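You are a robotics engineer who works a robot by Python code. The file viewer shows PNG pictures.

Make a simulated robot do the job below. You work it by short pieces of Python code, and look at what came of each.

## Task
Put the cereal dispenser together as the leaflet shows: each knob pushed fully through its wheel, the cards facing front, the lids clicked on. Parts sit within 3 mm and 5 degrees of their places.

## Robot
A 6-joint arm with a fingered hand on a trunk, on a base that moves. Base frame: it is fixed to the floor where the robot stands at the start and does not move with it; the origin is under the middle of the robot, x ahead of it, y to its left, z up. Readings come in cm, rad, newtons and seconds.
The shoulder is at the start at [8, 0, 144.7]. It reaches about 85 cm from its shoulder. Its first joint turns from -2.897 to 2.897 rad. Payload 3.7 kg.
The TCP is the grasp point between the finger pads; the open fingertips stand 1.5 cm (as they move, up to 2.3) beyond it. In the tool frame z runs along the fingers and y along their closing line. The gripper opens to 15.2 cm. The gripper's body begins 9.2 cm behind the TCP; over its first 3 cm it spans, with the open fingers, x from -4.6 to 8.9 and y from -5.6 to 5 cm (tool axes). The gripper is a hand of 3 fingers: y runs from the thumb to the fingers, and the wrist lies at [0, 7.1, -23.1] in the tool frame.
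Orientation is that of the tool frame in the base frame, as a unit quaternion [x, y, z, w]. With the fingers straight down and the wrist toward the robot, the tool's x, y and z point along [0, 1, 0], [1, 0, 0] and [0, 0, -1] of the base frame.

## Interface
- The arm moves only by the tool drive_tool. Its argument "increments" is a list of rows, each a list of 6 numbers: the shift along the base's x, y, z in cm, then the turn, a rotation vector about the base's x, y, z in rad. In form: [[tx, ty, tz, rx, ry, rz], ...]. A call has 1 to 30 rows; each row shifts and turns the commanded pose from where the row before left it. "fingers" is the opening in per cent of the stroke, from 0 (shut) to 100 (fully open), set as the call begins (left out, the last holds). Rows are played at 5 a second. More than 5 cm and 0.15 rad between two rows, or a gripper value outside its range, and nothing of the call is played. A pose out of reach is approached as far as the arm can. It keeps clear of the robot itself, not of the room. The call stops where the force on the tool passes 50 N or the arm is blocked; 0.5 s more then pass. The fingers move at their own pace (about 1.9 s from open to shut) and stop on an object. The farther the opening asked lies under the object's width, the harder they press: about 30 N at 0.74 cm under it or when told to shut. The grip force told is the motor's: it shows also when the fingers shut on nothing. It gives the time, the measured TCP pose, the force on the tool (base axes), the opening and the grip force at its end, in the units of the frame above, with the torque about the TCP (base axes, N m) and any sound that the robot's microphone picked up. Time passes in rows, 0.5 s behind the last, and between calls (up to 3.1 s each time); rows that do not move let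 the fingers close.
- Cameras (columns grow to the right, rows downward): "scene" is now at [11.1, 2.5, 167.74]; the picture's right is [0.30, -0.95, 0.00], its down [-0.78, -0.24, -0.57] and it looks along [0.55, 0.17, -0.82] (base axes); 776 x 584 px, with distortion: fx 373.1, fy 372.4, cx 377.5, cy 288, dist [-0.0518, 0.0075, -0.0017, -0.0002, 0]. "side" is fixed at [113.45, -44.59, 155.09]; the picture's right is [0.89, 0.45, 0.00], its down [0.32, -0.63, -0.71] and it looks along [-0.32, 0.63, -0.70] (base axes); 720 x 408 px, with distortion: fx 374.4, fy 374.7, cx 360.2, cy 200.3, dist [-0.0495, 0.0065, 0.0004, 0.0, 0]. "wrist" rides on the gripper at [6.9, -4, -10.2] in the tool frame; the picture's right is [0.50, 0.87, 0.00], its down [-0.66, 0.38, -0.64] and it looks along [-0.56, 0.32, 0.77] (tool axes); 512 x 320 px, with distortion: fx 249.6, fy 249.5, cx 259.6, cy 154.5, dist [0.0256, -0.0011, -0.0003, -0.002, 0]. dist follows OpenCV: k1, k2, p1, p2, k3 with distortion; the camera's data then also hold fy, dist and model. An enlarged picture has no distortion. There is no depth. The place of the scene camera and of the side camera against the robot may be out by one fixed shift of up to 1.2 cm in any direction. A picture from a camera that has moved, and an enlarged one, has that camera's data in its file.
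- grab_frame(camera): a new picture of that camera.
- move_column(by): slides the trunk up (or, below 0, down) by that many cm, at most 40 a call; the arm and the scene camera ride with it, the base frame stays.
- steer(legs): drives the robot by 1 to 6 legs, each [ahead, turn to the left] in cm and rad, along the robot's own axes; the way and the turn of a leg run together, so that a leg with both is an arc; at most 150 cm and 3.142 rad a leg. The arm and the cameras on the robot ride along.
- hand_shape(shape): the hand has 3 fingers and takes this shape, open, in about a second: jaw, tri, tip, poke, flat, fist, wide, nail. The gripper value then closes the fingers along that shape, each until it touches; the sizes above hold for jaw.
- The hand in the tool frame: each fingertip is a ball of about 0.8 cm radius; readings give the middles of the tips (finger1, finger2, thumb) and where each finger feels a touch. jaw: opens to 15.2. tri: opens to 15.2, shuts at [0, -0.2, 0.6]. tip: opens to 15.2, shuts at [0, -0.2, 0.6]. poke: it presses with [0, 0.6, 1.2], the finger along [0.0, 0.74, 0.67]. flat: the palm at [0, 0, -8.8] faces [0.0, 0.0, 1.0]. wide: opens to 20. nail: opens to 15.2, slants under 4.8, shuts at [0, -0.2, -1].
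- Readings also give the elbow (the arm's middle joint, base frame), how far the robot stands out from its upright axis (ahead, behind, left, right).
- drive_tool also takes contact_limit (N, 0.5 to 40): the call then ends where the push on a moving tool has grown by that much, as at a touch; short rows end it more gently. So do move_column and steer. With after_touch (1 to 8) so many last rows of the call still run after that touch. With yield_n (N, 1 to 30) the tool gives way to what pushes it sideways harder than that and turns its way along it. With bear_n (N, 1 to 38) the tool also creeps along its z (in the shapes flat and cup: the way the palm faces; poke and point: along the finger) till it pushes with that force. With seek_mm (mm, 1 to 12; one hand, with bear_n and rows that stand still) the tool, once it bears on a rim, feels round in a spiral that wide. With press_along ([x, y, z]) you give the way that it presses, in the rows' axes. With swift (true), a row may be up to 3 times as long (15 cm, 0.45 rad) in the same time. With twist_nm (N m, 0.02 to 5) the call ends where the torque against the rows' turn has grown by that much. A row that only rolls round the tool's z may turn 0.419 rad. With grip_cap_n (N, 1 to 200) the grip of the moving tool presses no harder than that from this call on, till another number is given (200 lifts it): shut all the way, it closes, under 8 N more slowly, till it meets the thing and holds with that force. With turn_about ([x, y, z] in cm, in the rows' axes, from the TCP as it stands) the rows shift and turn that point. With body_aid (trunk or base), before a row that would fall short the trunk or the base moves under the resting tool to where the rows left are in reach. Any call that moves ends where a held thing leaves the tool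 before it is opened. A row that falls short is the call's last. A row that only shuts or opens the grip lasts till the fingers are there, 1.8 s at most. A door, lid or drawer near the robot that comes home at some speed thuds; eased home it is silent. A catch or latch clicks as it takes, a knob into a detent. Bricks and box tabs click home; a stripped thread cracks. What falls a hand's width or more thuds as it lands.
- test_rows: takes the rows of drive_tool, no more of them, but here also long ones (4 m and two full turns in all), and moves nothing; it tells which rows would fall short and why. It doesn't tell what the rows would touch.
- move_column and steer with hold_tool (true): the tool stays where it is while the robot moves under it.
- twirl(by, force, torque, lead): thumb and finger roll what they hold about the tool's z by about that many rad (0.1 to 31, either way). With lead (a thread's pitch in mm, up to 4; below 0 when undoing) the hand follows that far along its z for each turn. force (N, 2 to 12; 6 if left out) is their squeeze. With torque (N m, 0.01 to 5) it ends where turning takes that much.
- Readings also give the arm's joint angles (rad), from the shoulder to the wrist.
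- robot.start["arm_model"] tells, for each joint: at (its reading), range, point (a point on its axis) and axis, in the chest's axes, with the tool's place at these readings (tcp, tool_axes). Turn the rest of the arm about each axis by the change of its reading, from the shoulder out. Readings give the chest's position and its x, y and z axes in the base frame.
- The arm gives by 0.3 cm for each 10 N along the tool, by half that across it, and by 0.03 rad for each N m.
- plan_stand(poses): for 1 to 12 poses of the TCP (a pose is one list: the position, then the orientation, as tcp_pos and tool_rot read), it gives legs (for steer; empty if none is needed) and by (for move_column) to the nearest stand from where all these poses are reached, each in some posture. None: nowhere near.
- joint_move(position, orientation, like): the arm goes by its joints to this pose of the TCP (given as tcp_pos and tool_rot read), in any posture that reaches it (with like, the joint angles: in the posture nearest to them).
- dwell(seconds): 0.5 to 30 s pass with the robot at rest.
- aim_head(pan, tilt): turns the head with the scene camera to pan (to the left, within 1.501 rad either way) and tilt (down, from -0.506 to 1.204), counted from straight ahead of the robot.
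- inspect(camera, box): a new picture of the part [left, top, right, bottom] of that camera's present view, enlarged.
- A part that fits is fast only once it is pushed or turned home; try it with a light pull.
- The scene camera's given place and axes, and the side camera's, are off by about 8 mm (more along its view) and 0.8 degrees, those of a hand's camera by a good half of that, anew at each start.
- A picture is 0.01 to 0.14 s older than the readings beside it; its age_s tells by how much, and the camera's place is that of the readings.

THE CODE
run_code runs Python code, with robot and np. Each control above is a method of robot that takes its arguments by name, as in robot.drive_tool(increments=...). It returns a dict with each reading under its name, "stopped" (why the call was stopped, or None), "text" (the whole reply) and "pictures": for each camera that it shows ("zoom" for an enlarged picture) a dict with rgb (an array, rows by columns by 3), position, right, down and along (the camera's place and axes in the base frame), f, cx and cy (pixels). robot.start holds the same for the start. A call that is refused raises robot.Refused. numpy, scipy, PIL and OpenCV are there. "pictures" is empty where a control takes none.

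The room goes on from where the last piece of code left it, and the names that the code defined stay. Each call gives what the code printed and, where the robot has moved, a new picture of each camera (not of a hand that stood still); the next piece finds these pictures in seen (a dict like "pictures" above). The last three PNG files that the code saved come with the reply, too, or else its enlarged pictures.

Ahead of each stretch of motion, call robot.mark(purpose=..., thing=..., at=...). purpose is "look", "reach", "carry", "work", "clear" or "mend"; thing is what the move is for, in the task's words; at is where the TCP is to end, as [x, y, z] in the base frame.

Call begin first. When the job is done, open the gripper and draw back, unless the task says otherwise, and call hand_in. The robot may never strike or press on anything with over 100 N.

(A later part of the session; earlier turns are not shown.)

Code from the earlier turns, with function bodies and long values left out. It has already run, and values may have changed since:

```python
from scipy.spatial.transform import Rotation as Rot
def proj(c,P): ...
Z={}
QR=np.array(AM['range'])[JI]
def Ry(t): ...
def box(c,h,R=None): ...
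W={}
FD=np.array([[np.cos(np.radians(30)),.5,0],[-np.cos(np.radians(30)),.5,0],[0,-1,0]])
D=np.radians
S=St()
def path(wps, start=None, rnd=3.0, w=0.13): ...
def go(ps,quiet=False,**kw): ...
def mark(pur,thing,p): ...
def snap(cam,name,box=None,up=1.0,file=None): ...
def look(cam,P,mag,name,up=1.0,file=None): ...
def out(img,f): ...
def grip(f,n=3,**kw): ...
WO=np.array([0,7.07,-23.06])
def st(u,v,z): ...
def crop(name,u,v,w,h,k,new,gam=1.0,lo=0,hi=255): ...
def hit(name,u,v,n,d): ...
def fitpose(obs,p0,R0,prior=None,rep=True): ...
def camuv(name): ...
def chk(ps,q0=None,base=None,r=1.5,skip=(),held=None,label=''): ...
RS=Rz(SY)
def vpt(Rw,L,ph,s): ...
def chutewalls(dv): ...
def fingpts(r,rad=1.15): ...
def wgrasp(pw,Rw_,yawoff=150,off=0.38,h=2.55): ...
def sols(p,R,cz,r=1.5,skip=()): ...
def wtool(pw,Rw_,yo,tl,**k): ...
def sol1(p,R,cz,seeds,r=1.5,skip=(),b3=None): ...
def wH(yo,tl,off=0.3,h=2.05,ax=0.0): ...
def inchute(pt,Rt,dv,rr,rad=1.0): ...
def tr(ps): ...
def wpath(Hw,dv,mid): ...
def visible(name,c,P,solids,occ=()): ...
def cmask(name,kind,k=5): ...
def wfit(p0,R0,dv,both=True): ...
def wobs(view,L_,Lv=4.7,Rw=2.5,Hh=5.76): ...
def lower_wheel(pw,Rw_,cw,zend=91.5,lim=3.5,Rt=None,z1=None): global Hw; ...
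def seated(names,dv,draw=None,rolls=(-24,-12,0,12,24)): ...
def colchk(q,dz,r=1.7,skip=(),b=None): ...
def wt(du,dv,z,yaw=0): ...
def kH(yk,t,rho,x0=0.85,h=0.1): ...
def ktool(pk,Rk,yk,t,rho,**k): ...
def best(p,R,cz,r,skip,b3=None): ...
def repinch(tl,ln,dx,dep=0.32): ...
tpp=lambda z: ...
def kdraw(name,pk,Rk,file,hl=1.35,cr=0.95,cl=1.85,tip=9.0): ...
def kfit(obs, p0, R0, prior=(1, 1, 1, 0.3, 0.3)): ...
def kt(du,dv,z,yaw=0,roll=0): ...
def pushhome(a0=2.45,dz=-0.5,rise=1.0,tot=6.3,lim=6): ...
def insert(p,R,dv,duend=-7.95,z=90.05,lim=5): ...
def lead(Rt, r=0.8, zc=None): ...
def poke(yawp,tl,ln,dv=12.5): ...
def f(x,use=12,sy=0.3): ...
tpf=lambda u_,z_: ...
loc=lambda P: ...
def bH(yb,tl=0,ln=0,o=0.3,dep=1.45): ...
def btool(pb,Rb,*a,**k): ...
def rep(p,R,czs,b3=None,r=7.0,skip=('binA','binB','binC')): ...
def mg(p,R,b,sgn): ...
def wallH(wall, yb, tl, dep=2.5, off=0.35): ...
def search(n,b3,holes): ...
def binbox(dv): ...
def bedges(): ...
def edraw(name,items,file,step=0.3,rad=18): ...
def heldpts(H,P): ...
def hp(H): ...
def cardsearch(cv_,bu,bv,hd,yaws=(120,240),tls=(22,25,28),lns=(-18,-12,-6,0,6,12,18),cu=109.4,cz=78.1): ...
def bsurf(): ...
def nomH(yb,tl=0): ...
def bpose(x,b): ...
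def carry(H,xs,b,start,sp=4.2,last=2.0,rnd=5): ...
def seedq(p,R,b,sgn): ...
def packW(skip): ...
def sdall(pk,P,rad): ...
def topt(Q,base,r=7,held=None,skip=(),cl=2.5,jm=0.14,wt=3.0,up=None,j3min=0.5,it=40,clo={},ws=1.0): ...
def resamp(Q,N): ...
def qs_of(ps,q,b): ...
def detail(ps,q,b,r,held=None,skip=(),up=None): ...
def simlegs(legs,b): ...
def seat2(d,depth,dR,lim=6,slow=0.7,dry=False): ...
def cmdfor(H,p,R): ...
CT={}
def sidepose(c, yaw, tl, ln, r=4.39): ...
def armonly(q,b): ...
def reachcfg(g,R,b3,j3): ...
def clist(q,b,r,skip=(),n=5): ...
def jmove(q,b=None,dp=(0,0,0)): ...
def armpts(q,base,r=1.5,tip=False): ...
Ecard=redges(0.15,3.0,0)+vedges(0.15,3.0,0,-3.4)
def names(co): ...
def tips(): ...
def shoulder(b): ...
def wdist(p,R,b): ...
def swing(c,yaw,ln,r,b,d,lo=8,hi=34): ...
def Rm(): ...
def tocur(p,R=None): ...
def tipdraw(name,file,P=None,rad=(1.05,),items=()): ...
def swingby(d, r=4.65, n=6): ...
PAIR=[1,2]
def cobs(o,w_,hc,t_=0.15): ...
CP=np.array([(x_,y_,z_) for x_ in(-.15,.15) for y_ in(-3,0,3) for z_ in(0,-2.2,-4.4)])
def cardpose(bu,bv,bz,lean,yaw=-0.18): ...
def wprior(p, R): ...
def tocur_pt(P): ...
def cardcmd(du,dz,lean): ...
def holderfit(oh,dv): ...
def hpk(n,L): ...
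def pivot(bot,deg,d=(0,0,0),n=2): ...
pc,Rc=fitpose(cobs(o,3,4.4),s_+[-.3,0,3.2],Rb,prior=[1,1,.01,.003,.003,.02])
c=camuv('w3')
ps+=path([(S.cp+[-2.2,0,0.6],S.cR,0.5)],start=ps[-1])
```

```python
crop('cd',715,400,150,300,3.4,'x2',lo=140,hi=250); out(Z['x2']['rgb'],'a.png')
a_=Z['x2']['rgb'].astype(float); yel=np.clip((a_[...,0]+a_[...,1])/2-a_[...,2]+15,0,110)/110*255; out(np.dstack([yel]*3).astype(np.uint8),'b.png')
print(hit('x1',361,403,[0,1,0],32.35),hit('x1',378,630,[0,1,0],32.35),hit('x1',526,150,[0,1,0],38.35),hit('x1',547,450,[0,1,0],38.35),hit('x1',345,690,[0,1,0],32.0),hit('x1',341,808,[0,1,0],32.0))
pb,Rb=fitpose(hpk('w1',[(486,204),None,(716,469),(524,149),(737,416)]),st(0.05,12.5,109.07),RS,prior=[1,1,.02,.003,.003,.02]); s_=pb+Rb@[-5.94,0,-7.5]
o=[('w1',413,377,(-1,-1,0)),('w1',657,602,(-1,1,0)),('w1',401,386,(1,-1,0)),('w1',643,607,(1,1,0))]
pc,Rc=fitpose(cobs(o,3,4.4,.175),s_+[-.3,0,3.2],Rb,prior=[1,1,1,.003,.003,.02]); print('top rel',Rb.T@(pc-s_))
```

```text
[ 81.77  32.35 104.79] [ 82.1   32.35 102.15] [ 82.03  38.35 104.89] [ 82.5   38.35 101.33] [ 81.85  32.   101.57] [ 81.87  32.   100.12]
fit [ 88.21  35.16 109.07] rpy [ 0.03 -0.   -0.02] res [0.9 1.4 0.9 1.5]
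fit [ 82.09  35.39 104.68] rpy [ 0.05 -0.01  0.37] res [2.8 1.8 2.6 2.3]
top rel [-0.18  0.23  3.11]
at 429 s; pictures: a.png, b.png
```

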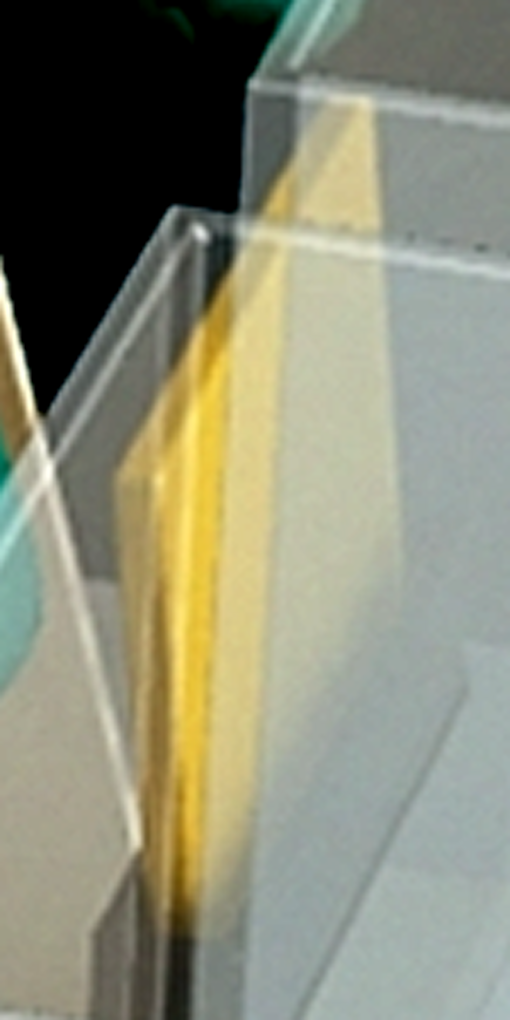

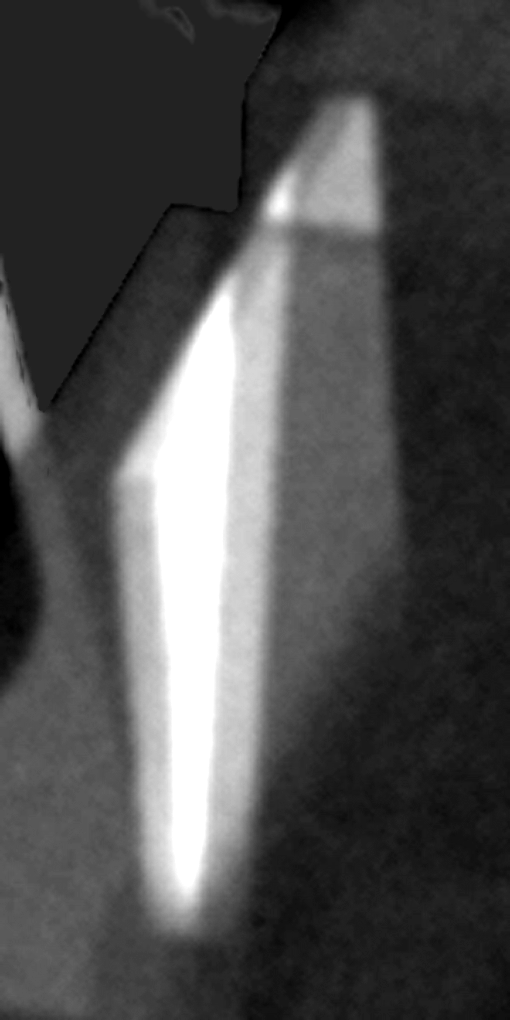

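```python
mark('work','yellow card',S.cp+[0.85,-2.4,-1.1])
ps=path([(S.cp+[0.1,-2.4,-1.1],S.cR,0.9),(S.cp+[0.4,-2.4,-1.1],S.cR,0.15),(S.cp+[0.85,-2.4,-1.1],S.cR,0.09)],rnd=0.1)
chk(ps,r=4.85); r=go(ps); print(tips())
def yelmask(n,f):
    a_=Z[n]['rgb'].astype(float); yel=np.clip((a_[...,0]+a_[...,1])/2-a_[...,2]+15,0,110)/110*255; out(np.dstack([yel]*3).astype(np.uint8),f)
snap('wrist','w1',[130,30,330,230],up=2.4,file='a.png')
look('side',st(-6,12.5,103),6,'cd',2.0); crop('cd',720,420,420,420,2.2,'x1'); out(Z['x1']['rgb'],'b.png')
crop('cd',715,400,150,300,3.4,'x2',lo=140,hi=250); yelmask('x2','c.png')
```

```text
rows 11 bad [] margin 0.44 jump 0.03 clear (0.85, 'BL', 10)  q [ 0.3   0.06  2.06 -0.33 -1.3  -2.28]
stop: None | p [ 78.62  32.88 103.38] ang [120.04  21.45   4.71] F [ 0.   -0.61  0.1 ] M [ 0.01 -0.01  0.01] w 8.04 g 0.0 
   q [ 0.29  0.06  2.06 -0.34 -1.3  -2.28] base [ 30.41  45.69   0.01 147.24] cmd [ 78.65  32.86 103.36]
   fingertips: [[4.19, 2.43, 0.62], [-4.22, 2.39, 0.61], [-0.03, -4.86, 0.59]] | joints allow a turn about the tool's z of: [1.047, -0.524]
[[ 74.34  33.08 101.04]
 [ 81.13  37.02 104.05]
 [ 81.13  28.67 103.38]]
at 432 s; pictures: scene, wrist, side, a.png, b.png, c.png
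```

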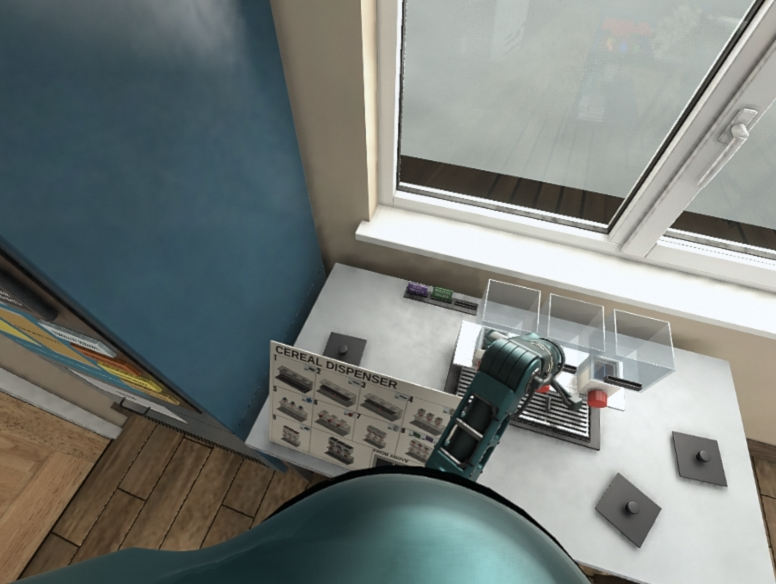

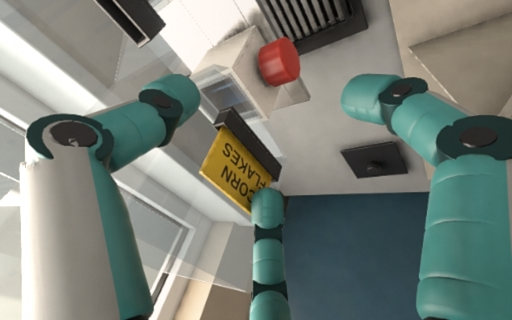

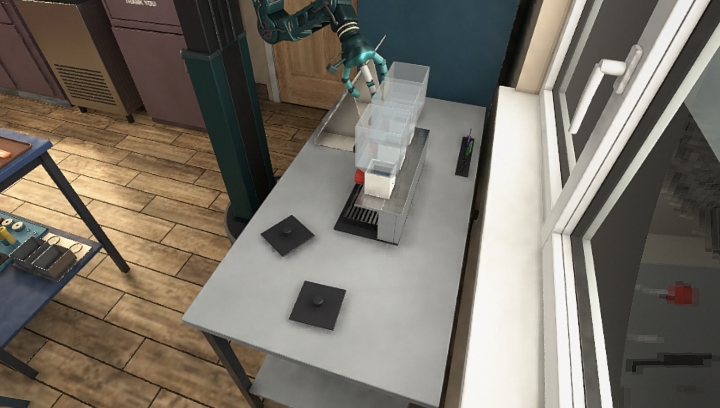

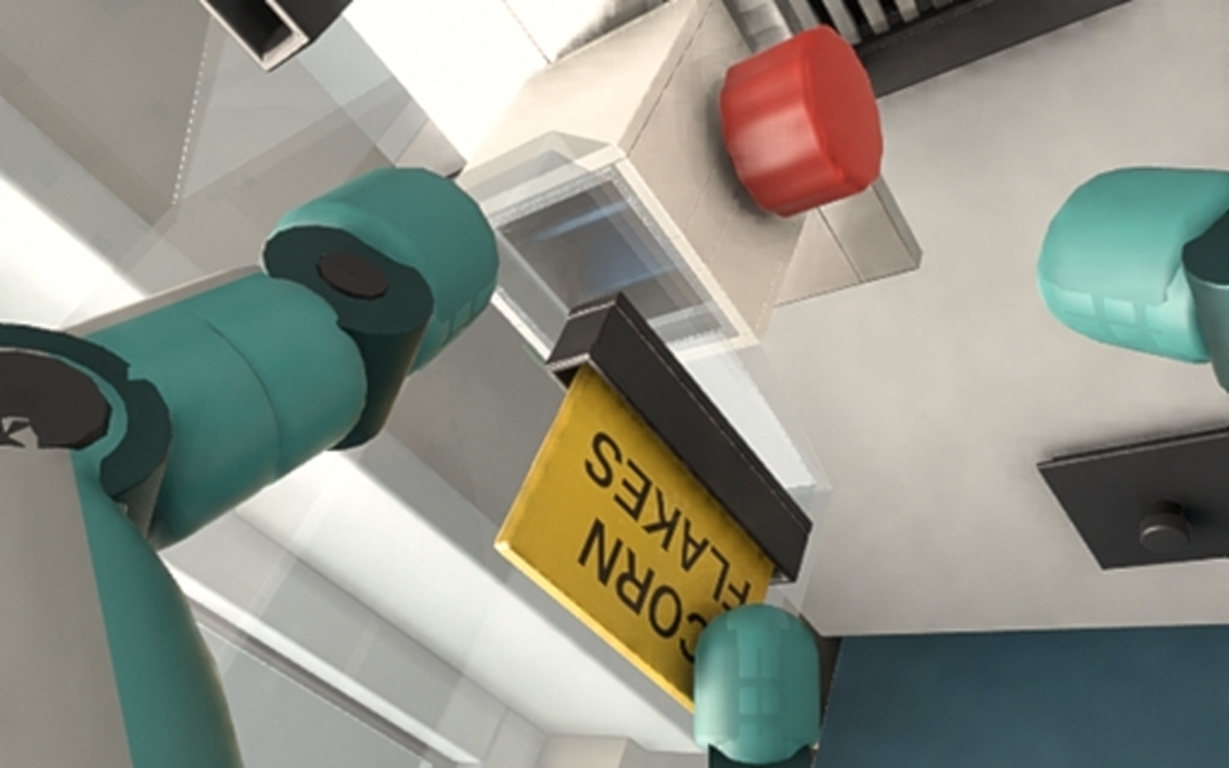

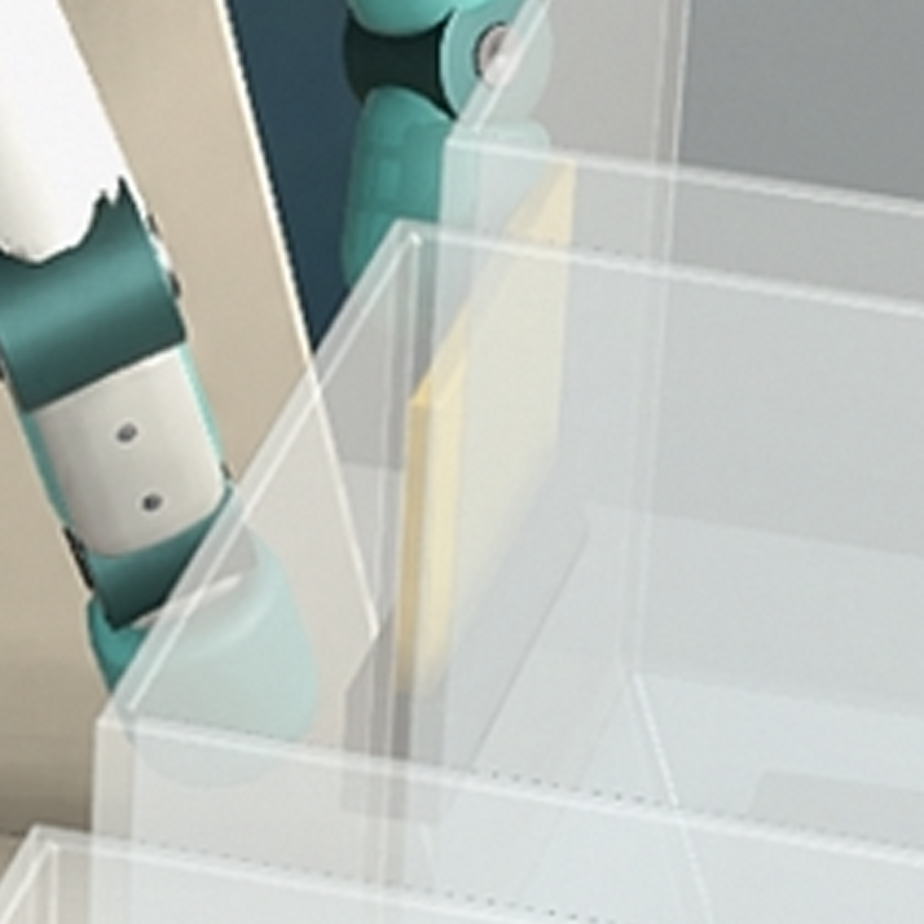

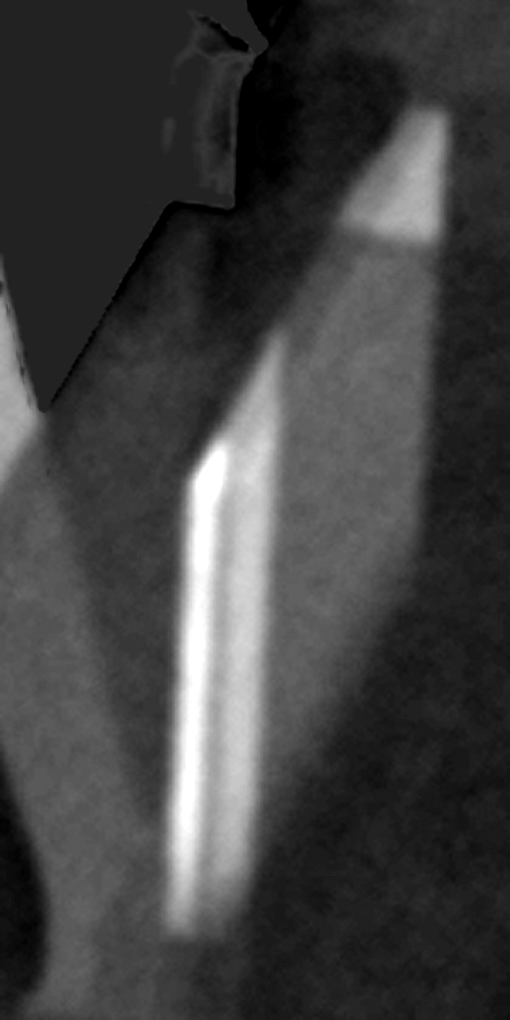

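```python
for k,v in W.items(): print(k,v[0],v[1],np.round(Rot.from_matrix(v[2]).as_euler('xyz',degrees=True),1))
print(CT, PAIR, WO, QR)
print(S.r['text'])
z=look('side',np.array([109.6,52,77.5]),6,'gs1',up=1.5,file='a.png')
z=look('scene',np.array([109.6,52,77.5]),6,'gc1',up=1.2,file='b.png')
snap('side','full',None,1.5,'c.png');
```

```text
(Q, base, r=7, held=None, skip=(), cl=2.5, jm=0.14, wt=3.0, up=None, j3min=0.5, it=40, clo={}, ws=1.0, smax=4.2)
table [82.3 25.5 72.5] [30.  60.   1.5] [0. 0. 0.]
leaf [62.83 60.5  87.25] [ 0.25 21.   15.2 ] [ 0.  29.5  0. ]
leafback [66.  60.5 81. ] [ 4.  14.5  7. ] [0. 0. 0.]
shelf [89.85 22.7  86.55] [ 6.3 20.   0.4] [0. 0. 0.]
back [93.22 22.7  80.1 ] [ 2.93 20.    6.1 ] [0. 0. 0.]
plate [86.68 22.7  74.78] [ 9.48 20.    0.77] [0. 0. 0.]
sill [124.75   3.    85.  ] [10.25 75.    2.  ] [0. 0. 0.]
vend [ 93.5 131.5  95. ] [36.5 38.5 95. ] [0. 0. 0.]
tray [84.3  22.85 76.05] [ 5.5  17.    1.05] [0. 0. 0.]
P1 [88.27 35.22 90.5 ] [3.35 3.15 3.6 ] [ 0.   0.  -0.2]
P3 [88.19 10.22 90.5 ] [3.35 3.15 3.6 ] [ 0.   0.  -0.2]
P2 [88.23 22.72 90.5 ] [3.35 3.15 3.6 ] [ 0.   0.  -0.2]
Kl [83.17 35.24 89.95] [1.25 2.   2.  ] [ 0.   0.  -0.2]
L1 [65.56 -3.5  74.6 ] [5.4 5.4 0.6] [ 0.  0. 45.]
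L1k [65.56 -3.5  76.  ] [1.2 1.2 1.1] [0. 0. 0.]
L2 [ 82.04 -21.05  74.6 ] [5.5 5.5 0.6] [0. 0. 0.]
L2k [ 82.04 -21.05  76.  ] [1.2 1.2 1.1] [0. 0. 0.]
Kr [83.04 10.24 89.95] [1.25 2.   2.  ] [ 0.   0.  -0.2]
Km [83.13 22.74 89.95] [1.25 2.   2.  ] [ 0.   0.  -0.2]
BM [ 88.23  22.72 103.4 ] [5.25 5.25 5.7 ] [ 0.   0.  -0.2]
HM [ 82.38  22.74 100.87] [0.6  3.35 0.73] [ 0.   0.  -0.2]
gus1 [69.65 46.94 84.46] [ 1.    0.2  10.76] [  0.  -14.7   0. ]
gus2 [69.71 71.55 84.54] [ 1.    0.2  10.82] [  0.  -14.3   0. ]
BR [ 88.19  10.22 103.4 ] [5.25 5.25 5.7 ] [ 0.   0.  -0.2]
HR [ 82.34  10.24 100.87] [0.6  3.35 0.73] [ 0.   0.  -0.2]
BL [ 88.27  35.22 103.4 ] [5.25 5.25 5.7 ] [ 0.   0.  -0.2]
HL [ 82.42  35.24 100.87] [0.6  3.35 0.73] [ 0.   0.  -0.2]
rack [109.45  49.9   74.3 ] [ 2.2 11.4  0.3] [0. 0. 0.]
pky [109.48  42.19  75.1 ] [0.6  3.35 0.5 ] [0. 0. 0.]
pkg [109.48  49.9   75.1 ] [0.6  3.35 0.5 ] [0. 0. 0.]
pkp [109.48  57.6   75.1 ] [0.6  3.35 0.5 ] [0. 0. 0.]
{'p': array([109.57,  57.6 ,  78.98]), 'g': array([109.56,  49.9 ,  78.97]), 'y': array([109.5 ,  42.19,  79.02])} [1, 2] [  0.     7.07 -23.06] [[-2.86  2.86]
 [-1.15  2.16]
 [ 0.03  2.57]
 [-2.86  2.86]
 [-2.01  0.96]
 [-3.    3.  ]]
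t: 431.8
tcp_pos: [72.38, 44.98, 103.38]
tool_rot: [-0.322, 0.927, 0.006, 0.19]
wrist_force: [0.1, -0.6, 0.1]
moment: [0.01, -0.01, 0.01]
width: 8.04
grasp_force: 0.0
shape: jaw
fingertips: [[4.19, 2.43, 0.62], [-4.22, 2.39, 0.61], [-0.03, -4.86, 0.59]]
joint angles: [0.293, 0.059, 0.0, 2.058, -0.339, -1.302, -2.281]
elbow: [36.06, 50.78, 113.34]
joints allow a turn about the tool's z of: [1.047, -0.524]
trunk travel left (down, up): [-83.2, 0.8]
robot x, y, heading: [22.73, 49.92, 0.17]
stands out: [52.1, 26.8, 30.4, 30.4]
chest position: [22.73, 49.88, 147.2]
chest axes: [[0.9861, 0.166, 0.0], [-0.166, 0.9861, 0.0], [0.0, 0.0, 1.0]]
head pan, tilt: [0.302, 0.963]
at 432 s; pictures: a.png, b.png, c.png
```

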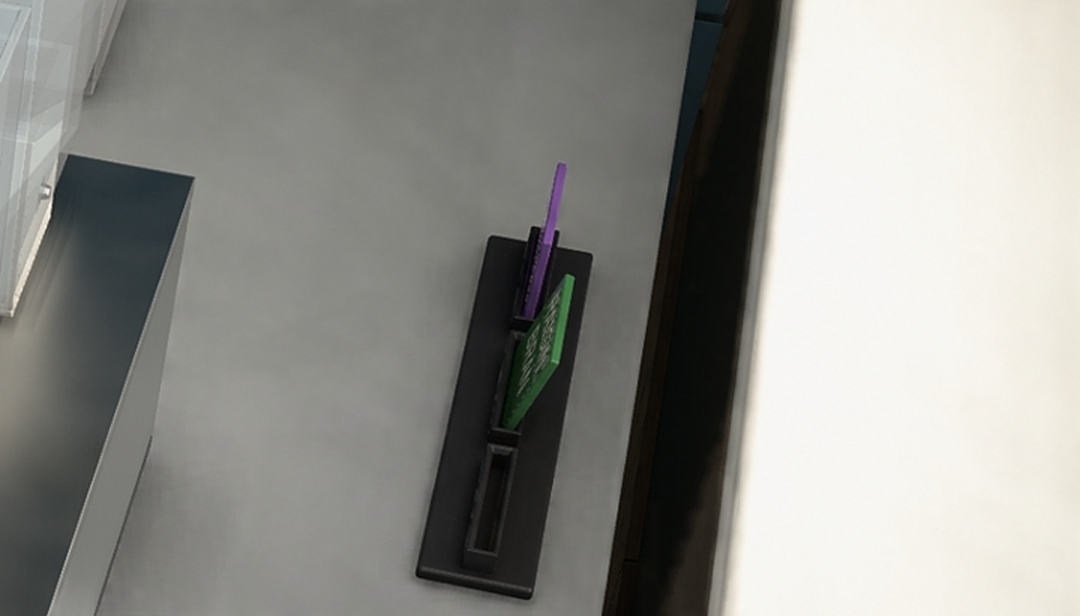

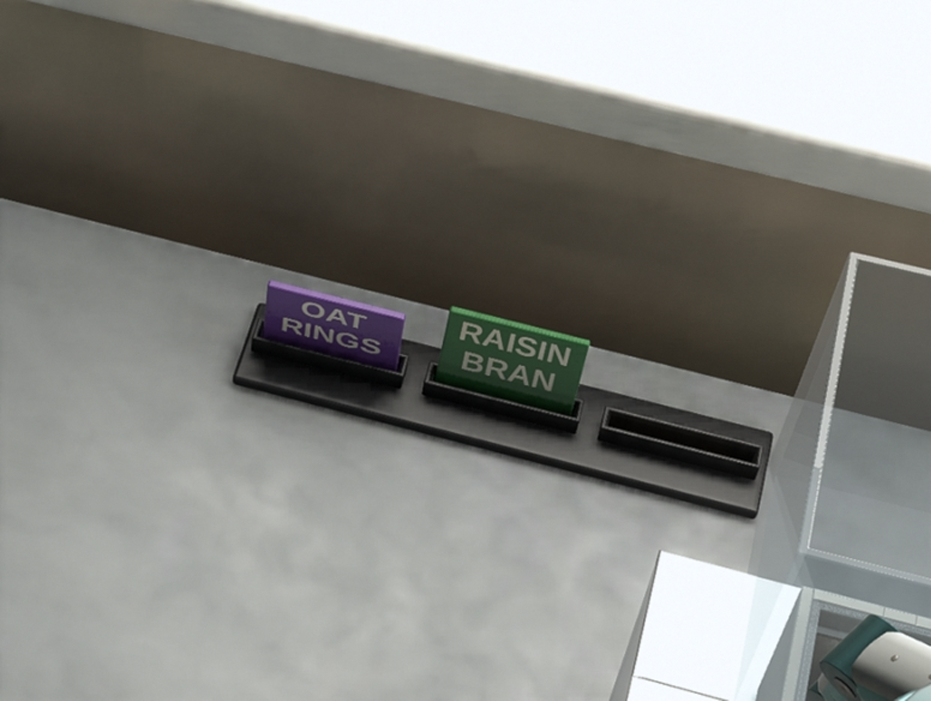

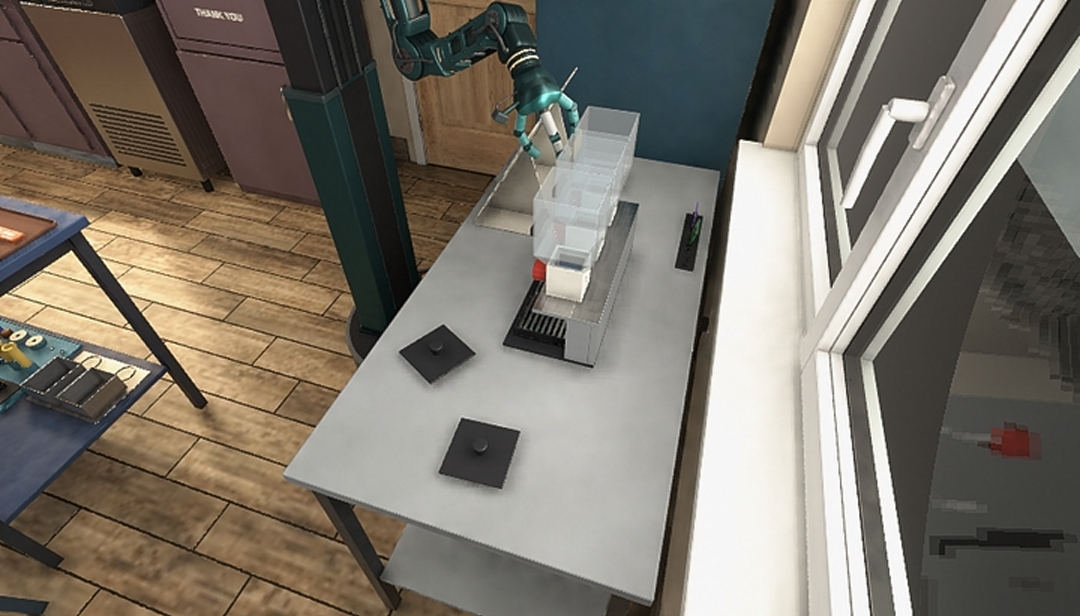

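```python
out(crop('gs1',540,340,260,260,3.5,'gs1c',gam=0.8),'a.png'); out(crop('gc1',510,360,240,180,4,'gc1c',gam=0.8),'b.png')
print(CP if 'CP' in globals() else None); print(np.array(Ecard).shape, Ecard[:4])
```

```text
[[-0.15 -3.    0.  ]
 [-0.15 -3.   -2.2 ]
 [-0.15 -3.   -4.4 ]
 [-0.15  0.    0.  ]
 [-0.15  0.   -2.2 ]
 [-0.15  0.   -4.4 ]
 [-0.15  3.    0.  ]
 [-0.15  3.   -2.2 ]
 [-0.15  3.   -4.4 ]
 [ 0.15 -3.    0.  ]
 [ 0.15 -3.   -2.2 ]
 [ 0.15 -3.   -4.4 ]
 [ 0.15  0.    0.  ]
 [ 0.15  0.   -2.2 ]
 [ 0.15  0.   -4.4 ]
 [ 0.15  3.    0.  ]
 [ 0.15  3.   -2.2 ]
 [ 0.15  3.   -4.4 ]]
(8, 2, 3) [(array([-0.15, -3.  ,  0.  ]), array([ 0.15, -3.  ,  0.  ])), (array([ 0.15, -3.  ,  0.  ]), array([0.15, 3.  , 0.  ])), (array([0.15, 3.  , 0.  ]), array([-0.15,  3.  ,  0.  ])), (array([-0.15,  3.  ,  0.  ]), array([-0.15, -3.  ,  0.  ]))]
at 432 s; pictures: a.png, b.png
```

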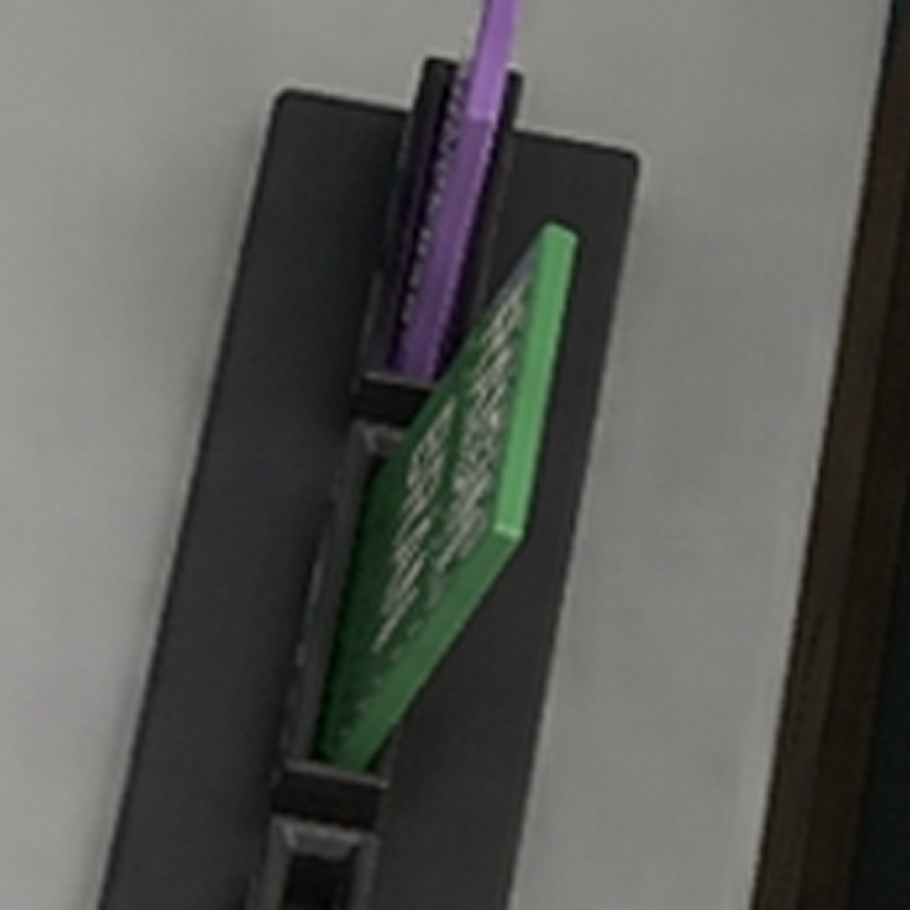

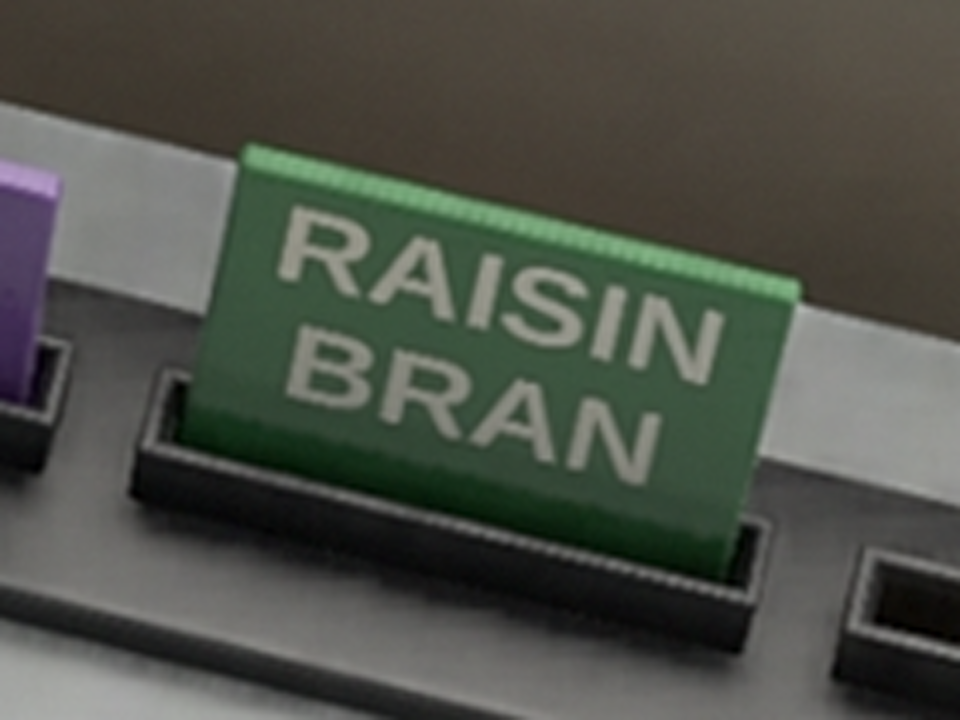

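```python
og=[('gs1c',495,528,(-1,-1,0)),('gs1c',521,540,(1,-1,0)),('gs1c',546,222,(-1,1,0)),('gs1c',578,234,(1,1,0)),
    ('gc1c',243,162,(-1,1,0)),('gc1c',247,143,(1,1,0)),('gc1c',797,303,(-1,-1,0)),('gc1c',801,283,(1,-1,0))]
pg,Rg=fitpose(cobs(og,3,4.4,0.16),np.array([111,49.9,78.7]),Ry(D(22)),prior=[2,2,2,.05,.05,.05])
for (a,b) in ((495,528),(326,745),(521,540),(378,762)):
    print(hit('gs1c',a,b,[0,1,0],pg[1]-3))
print([hit('gs1c',a,b,[0,1,0],54.6) for a,b in ((467,118),(495,122),(402,370),(432,376))])
edraw('gs1c',[(Ecard,pg,Rg,(255,0,0))],'a.png');edraw('gc1c',[(Ecard,pg,Rg,(255,0,0))],'b.png');
```

```text
fit [110.64  49.87  78.86] rpy [ 0.1  16.88 -0.01] res [2.3 2.  2.2 4.2 3.9 1.9 3.6 2. ]
[110.5   46.87  78.92]
[109.34  46.87  75.61]
[110.8   46.87  78.83]
[109.93  46.87  75.52]
[array([109.39,  54.6 ,  78.94]), array([109.7 ,  54.6 ,  78.96]), array([109.39,  54.6 ,  75.39]), array([109.74,  54.6 ,  75.38])]
at 432 s; pictures: a.png, b.png
```

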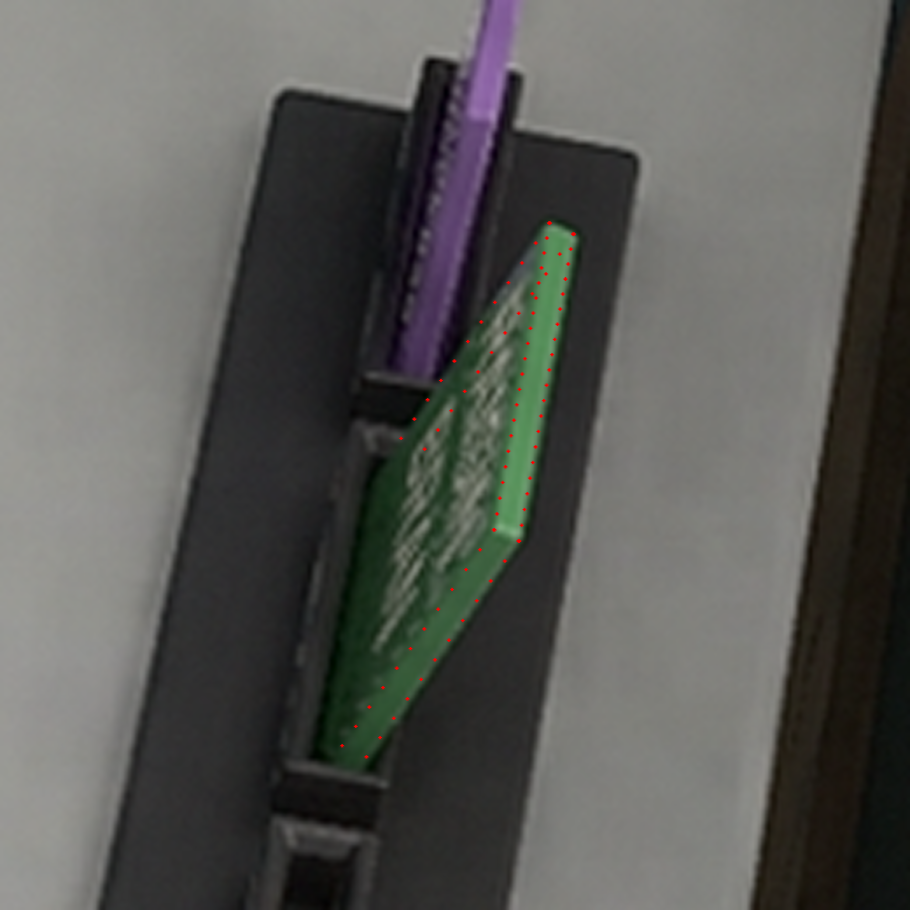

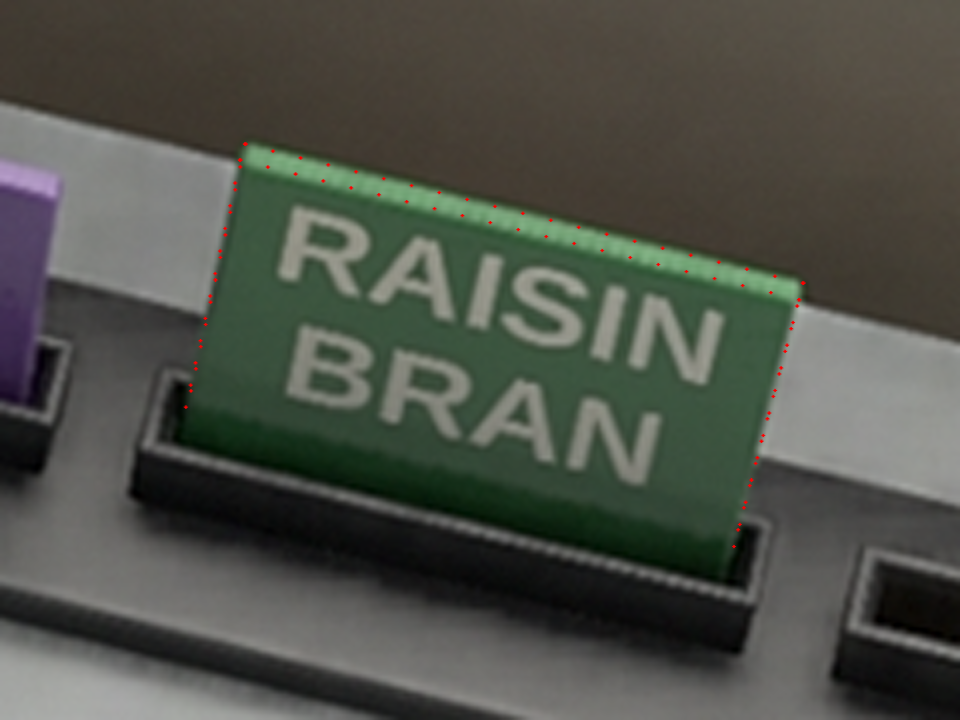

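```python
W['cy']=box([82.38,35.24,102.5],[0.2,3,2.2])
W['cg']=box(np.array([110.65,49.87,78.87])+[-.15,-.06,-.08]+Ry(D(19))@[0,0,-2.2],[0.17,3,2.2],Ry(D(19)))
gp=np.array([109.55,57.6,78.96])+[-.15,-.06,-.08]+[-0.15,0,-0.8]
res=[]
for yaw in (120,240):
  for ln in (-12,-6,0,6,12):
    for tl in (14,18,22,26,30):
        g,R=sidepose(gp,yaw,tl,ln)
        for q,b in reachcfg(g,R,S.base[:3],0.30):
            cl=clist(q,b,4.65,skip=('pkp','pkg','rack','table'),n=3)
            print(yaw,ln,tl,'chest %.1f'%b[3],np.round(q,2),cl,'f_idle z %.1f'%min((g+R@(d*4.65+[0,0,.6]))[2] for d in FD))
```

```text
120 -12 26 chest 107.5 [-0.37  1.23  0.31 -1.12 -1.21 -1.41] [('leaf', -4.5), ('cg', 0.2), ('sill', 4.7)] f_idle z 75.1
120 -12 30 chest 111.4 [-0.37  1.15  0.31 -1.2  -1.14 -1.27] [('leaf', -3.9), ('cg', 0.2), ('sill', 4.9)] f_idle z 74.7
120 -6 22 chest 105.6 [-0.33  1.3   0.31 -0.96 -1.23 -1.51] [('leaf', -4.6), ('cg', 0.0), ('sill', 4.8)] f_idle z 75.5
120 -6 26 chest 111.2 [-0.34  1.19  0.31 -1.05 -1.14 -1.35] [('leaf', -3.5), ('cg', 0.0), ('sill', 4.9)] f_idle z 75.1
120 -6 30 chest 114.2 [-0.34  1.11  0.31 -1.13 -1.08 -1.21] [('leaf', -3.2), ('cg', 0.0), ('sill', 5.1)] f_idle z 74.7
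120 0 22 chest 110.1 [-0.3   1.23  0.31 -0.89 -1.15 -1.45] [('leaf', -2.9), ('cg', -0.1), ('sill', 4.9)] f_idle z 75.5
120 0 26 chest 114.2 [-0.31  1.15  0.31 -0.97 -1.07 -1.3 ] [('leaf', -1.9), ('cg', -0.1), ('sill', 5.2)] f_idle z 75.1
120 0 30 chest 116.7 [-0.31  1.08  0.31 -1.06 -1.01 -1.17] [('leaf', -1.9), ('cg', -0.1), ('sill', 5.3)] f_idle z 74.7
120 6 18 chest 107.2 [-0.26  1.31  0.31 -0.72 -1.2  -1.57] [('leaf', -3.3), ('cg', -0.2), ('sill', 4.6)] f_idle z 76.0
120 6 22 chest 113.3 [-0.27  1.19  0.31 -0.8  -1.07 -1.41] [('leaf', -1.2), ('cg', -0.2), ('sill', 4.8)] f_idle z 75.5
120 6 26 chest 116.6 [-0.27  1.12  0.31 -0.89 -0.99 -1.28] [('leaf', -0.8), ('cg', -0.2), ('sill', 4.9)] f_idle z 75.1
120 6 30 chest 118.7 [-0.28  1.06  0.31 -0.98 -0.93 -1.14] [('leaf', -1.2), ('cg', -0.2), ('sill', 5.1)] f_idle z 74.7
120 12 18 chest 110.9 [-0.22  1.25  0.3  -0.63 -1.11 -1.54] [('leaf', -1.5), ('cg', -0.3), ('sill', 4.5)] f_idle z 76.0
120 12 22 chest 115.6 [-0.23  1.16  0.31 -0.71 -1.   -1.4 ] [('cg', -0.2), ('leaf', -0.0), ('back', 4.6)] f_idle z 75.6
120 12 26 chest 118.4 [-0.24  1.09  0.31 -0.8  -0.92 -1.27] [('cg', -0.2), ('leaf', -0.1), ('back', 4.5)] f_idle z 75.1
120 12 30 chest 120.3 [-0.25  1.04  0.3  -0.9  -0.86 -1.13] [('leaf', -0.6), ('cg', -0.2), ('back', 4.5)] f_idle z 74.7
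240 -12 14 chest 105.8 [-0.16  1.35  0.3   0.37 -1.05  2.04] [('leaf', -2.9), ('cg', 0.2), ('sill', 2.2)] f_idle z 76.5
240 -12 18 chest 114.0 [-0.17  1.2   0.3   0.43 -0.86  1.92] [('leaf', -0.2), ('cg', 0.2), ('sill', 2.8)] f_idle z 76.0
240 -12 22 chest 118.0 [-0.17  1.12  0.3   0.49 -0.73  1.81] [('cg', 0.2), ('leaf', 0.9), ('sill', 3.5)] f_idle z 75.6
240 -12 26 chest 120.7 [-0.17  1.05  0.3   0.58 -0.62  1.69] [('cg', 0.2), ('leaf', 0.6), ('sill', 4.2)] f_idle z 75.1
240 -12 30 chest 122.5 [-0.17  1.    0.3   0.68 -0.53  1.54] [('leaf', 0.1), ('cg', 0.2), ('sill', 4.9)] f_idle z 74.7
240 -6 14 chest 108.6 [-0.13  1.3   0.31  0.51 -1.01  1.98] [('leaf', -1.8), ('cg', 0.0), ('sill', 2.3)] f_idle z 76.4
240 -6 18 chest 115.0 [-0.13  1.18  0.3   0.58 -0.85  1.84] [('cg', 0.0), ('leaf', 0.1), ('sill', 3.0)] f_idle z 76.0
240 -6 22 chest 118.7 [-0.13  1.1   0.3   0.66 -0.73  1.72] [('cg', 0.0), ('leaf', 0.9), ('sill', 3.7)] f_idle z 75.5
240 -6 26 chest 121.1 [-0.13  1.04  0.3   0.76 -0.63  1.58] [('cg', 0.0), ('leaf', 0.5), ('sill', 4.4)] f_idle z 75.1
240 -6 30 chest 122.8 [-0.13  0.99  0.3   0.88 -0.55  1.42] [('leaf', 0.0), ('cg', 0.0), ('sill', 5.1)] f_idle z 74.7
240 0 14 chest 109.8 [-0.09  1.27  0.3   0.65 -0.99  1.91] [('leaf', -1.5), ('cg', -0.1), ('sill', 2.4)] f_idle z 76.4
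240 0 18 chest 115.4 [-0.09  1.16  0.3   0.73 -0.85  1.77] [('cg', -0.1), ('leaf', 0.0), ('sill', 3.0)] f_idle z 76.0
240 0 22 chest 118.8 [-0.09  1.09  0.3   0.82 -0.75  1.64] [('cg', -0.1), ('leaf', 0.7), ('sill', 3.7)] f_idle z 75.5
240 0 26 chest 121.1 [-0.1   1.03  0.31  0.92 -0.66  1.49] [('cg', -0.1), ('leaf', 0.2), ('sill', 4.4)] f_idle z 75.1
240 0 30 chest 122.7 [-0.1   0.98  0.3   1.05 -0.59  1.32] [('leaf', -0.3), ('cg', -0.1), ('sill', 5.1)] f_idle z 74.7
240 6 14 chest 110.0 [-0.05  1.26  0.3   0.78 -1.    1.86] [('leaf', -1.8), ('cg', -0.2), ('sill', 2.3)] f_idle z 76.4
240 6 18 chest 115.3 [-0.05  1.15  0.31  0.87 -0.88  1.71] [('leaf', -0.5), ('cg', -0.2), ('sill', 3.0)] f_idle z 76.0
240 6 22 chest 118.5 [-0.06  1.08  0.31  0.96 -0.78  1.57] [('cg', -0.2), ('leaf', 0.1), ('sill', 3.7)] f_idle z 75.5
240 6 26 chest 120.7 [-0.06  1.02  0.3   1.07 -0.7   1.42] [('leaf', -0.2), ('cg', -0.2), ('sill', 4.4)] f_idle z 75.1
240 6 30 chest 122.3 [-0.07  0.97  0.3   1.2  -0.64  1.25] [('leaf', -0.9), ('cg', -0.2), ('BL', 4.6)] f_idle z 74.7
240 12 14 chest 109.4 [-0.02  1.25  0.3   0.91 -1.02  1.82] [('leaf', -2.5), ('cg', -0.3), ('sill', 2.2)] f_idle z 76.5
240 12 18 chest 114.6 [-0.02  1.15  0.3   1.   -0.91  1.66] [('leaf', -1.2), ('cg', -0.3), ('BL', 2.6)] f_idle z 76.0
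240 12 22 chest 117.8 [-0.02  1.07  0.3   1.09 -0.82  1.52] [('leaf', -0.6), ('cg', -0.3), ('BL', 2.8)] f_idle z 75.6
240 12 26 chest 120.0 [-0.03  1.02  0.3   1.2  -0.75  1.37] [('leaf', -0.8), ('cg', -0.2), ('BL', 3.0)] f_idle z 75.1
240 12 30 chest 121.5 [-0.03  0.97  0.3   1.32 -0.7   1.21] [('leaf', -1.5), ('cg', -0.2), ('BL', 3.3)] f_idle z 74.7
at 432 s; pictures: none, as the robot has not moved
```

```python
gg=np.array([110.65,49.87,78.87])+[-.15,-.06,-.08]+Ry(D(19))@[-0.15,0,-0.8]
print(gp,gg)
gy=np.array([109.5,42.19,79.02])+[-.15,-.06,-.08]+[0,0,-0.78]
def best(gc,b3,yaws=(120,240),lns=(-18,-12,-6,0,6,12,18),tls=(18,20,22,24,26),j3=0.30):
    o=[]
    for yaw in yaws:
        bb=None
        for ln in lns:
            for tl in tls:
                g,R=sidepose(gc,yaw,tl,ln)
                if min((g+R@(d*4.65+[0,0,.6]))[2] for d in FD)<75.3: continue
                for q,b in reachcfg(g,R,b3,j3):
                    c=clist(q,b,4.65,skip=('pkp','pkg','pky','rack','table','cg'),n=2)
                    if bb is None or c[0][1]>bb[0]: bb=(c[0][1],yaw,ln,tl,round(b[3],1),c,np.round(q,2))
        o.append(bb)
    return o
for nm,gc in (('yellow',gy),('purple',gp),('green',gg)):
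    for bv in ((45.69,) if nm=='yellow' else (45.69,50,54,58)):
        for x in best(gc,(30.41,bv,0.006)): print(nm,bv,x)
```

```text
[109.25  57.54  78.08] [110.1   49.81  78.08]
yellow 45.69 (1.3, 120, 6, 20, np.float64(118.4), [('back', 1.3), ('shelf', 1.3)], array([-0.  ,  1.11,  0.3 , -0.71, -0.85, -1.61]))
yellow 45.69 (-1.3, 240, -18, 18, np.float64(116.7), [('BL', -1.3), ('HL', 1.0)], array([ 0.06,  1.16,  0.3 ,  0.47, -0.92,  1.65]))
purple 45.69 (0.6, 120, 18, 22, np.float64(117.2), [('leaf', 0.6), ('back', 4.0)], array([-0.19,  1.13,  0.3 , -0.61, -0.93, -1.41]))
purple 45.69 (0.9, 240, -12, 22, np.float64(118.0), [('leaf', 0.9), ('sill', 3.5)], array([-0.17,  1.12,  0.3 ,  0.49, -0.73,  1.81]))
purple 50 (1.3, 120, 18, 22, np.float64(119.3), [('leaf', 1.3), ('back', 4.0)], array([-0.12,  1.09,  0.3 , -0.59, -0.86, -1.46]))
purple 50 (1.4, 240, -12, 20, np.float64(118.1), [('leaf', 1.4), ('sill', 3.1)], array([-0.09,  1.12,  0.3 ,  0.53, -0.8 ,  1.76]))
purple 54 (1.6, 120, 18, 20, np.float64(118.8), [('leaf', 1.6), ('back', 4.0)], array([-0.05,  1.11,  0.3 , -0.51, -0.86, -1.59]))
purple 54 (1.6, 240, -12, 20, np.float64(118.9), [('leaf', 1.6), ('sill', 3.1)], array([-0.02,  1.11,  0.3 ,  0.58, -0.82,  1.67]))
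purple 58 (1.7, 120, 18, 20, np.float64(119.0), [('leaf', 1.7), ('back', 4.0)], array([ 0.02,  1.11,  0.3 , -0.47, -0.82, -1.67]))
purple 58 (1.7, 240, -18, 20, np.float64(119.0), [('leaf', 1.7), ('sill', 2.9)], array([ 0.01,  1.11,  0.31,  0.48, -0.83,  1.65]))
green 45.69 (1.1, 120, 18, 24, np.float64(119.2), [('leaf', 1.1), ('back', 1.4)], array([-0.06,  1.09,  0.3 , -0.58, -0.8 , -1.49]))
green 45.69 (1.1, 240, -18, 24, np.float64(119.1), [('leaf', 1.1), ('sill', 3.0)], array([-0.07,  1.09,  0.3 ,  0.48, -0.73,  1.66]))
green 50 (1.2, 120, 18, 22, np.float64(118.1), [('leaf', 1.2), ('back', 1.7)], array([ 0.02,  1.12,  0.3 , -0.49, -0.8 , -1.63]))
green 50 (1.2, 240, -18, 22, np.float64(118.1), [('leaf', 1.2), ('sill', 2.7)], array([ 0.01,  1.12,  0.3 ,  0.5 , -0.81,  1.62]))
green 54 (1.1, 120, 12, 24, np.float64(119.3), [('leaf', 1.1), ('back', 1.4)], array([ 0.05,  1.08,  0.3 , -0.63, -0.75, -1.59]))
green 54 (1.1, 240, -18, 24, np.float64(119.2), [('leaf', 1.1), ('sill', 3.0)], array([ 0.08,  1.09,  0.3 ,  0.59, -0.8 ,  1.48]))
green 58 (0.9, 120, 12, 24, np.float64(118.5), [('leaf', 0.9), ('back', 1.4)], array([ 0.12,  1.1 ,  0.3 , -0.57, -0.72, -1.68]))
green 58 (0.7, 240, -18, 24, np.float64(118.0), [('leaf', 0.7), ('sill', 3.0)], array([ 0.15,  1.11,  0.3 ,  0.61, -0.86,  1.42]))
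at 432 s; pictures: none, as the robot has not moved
```

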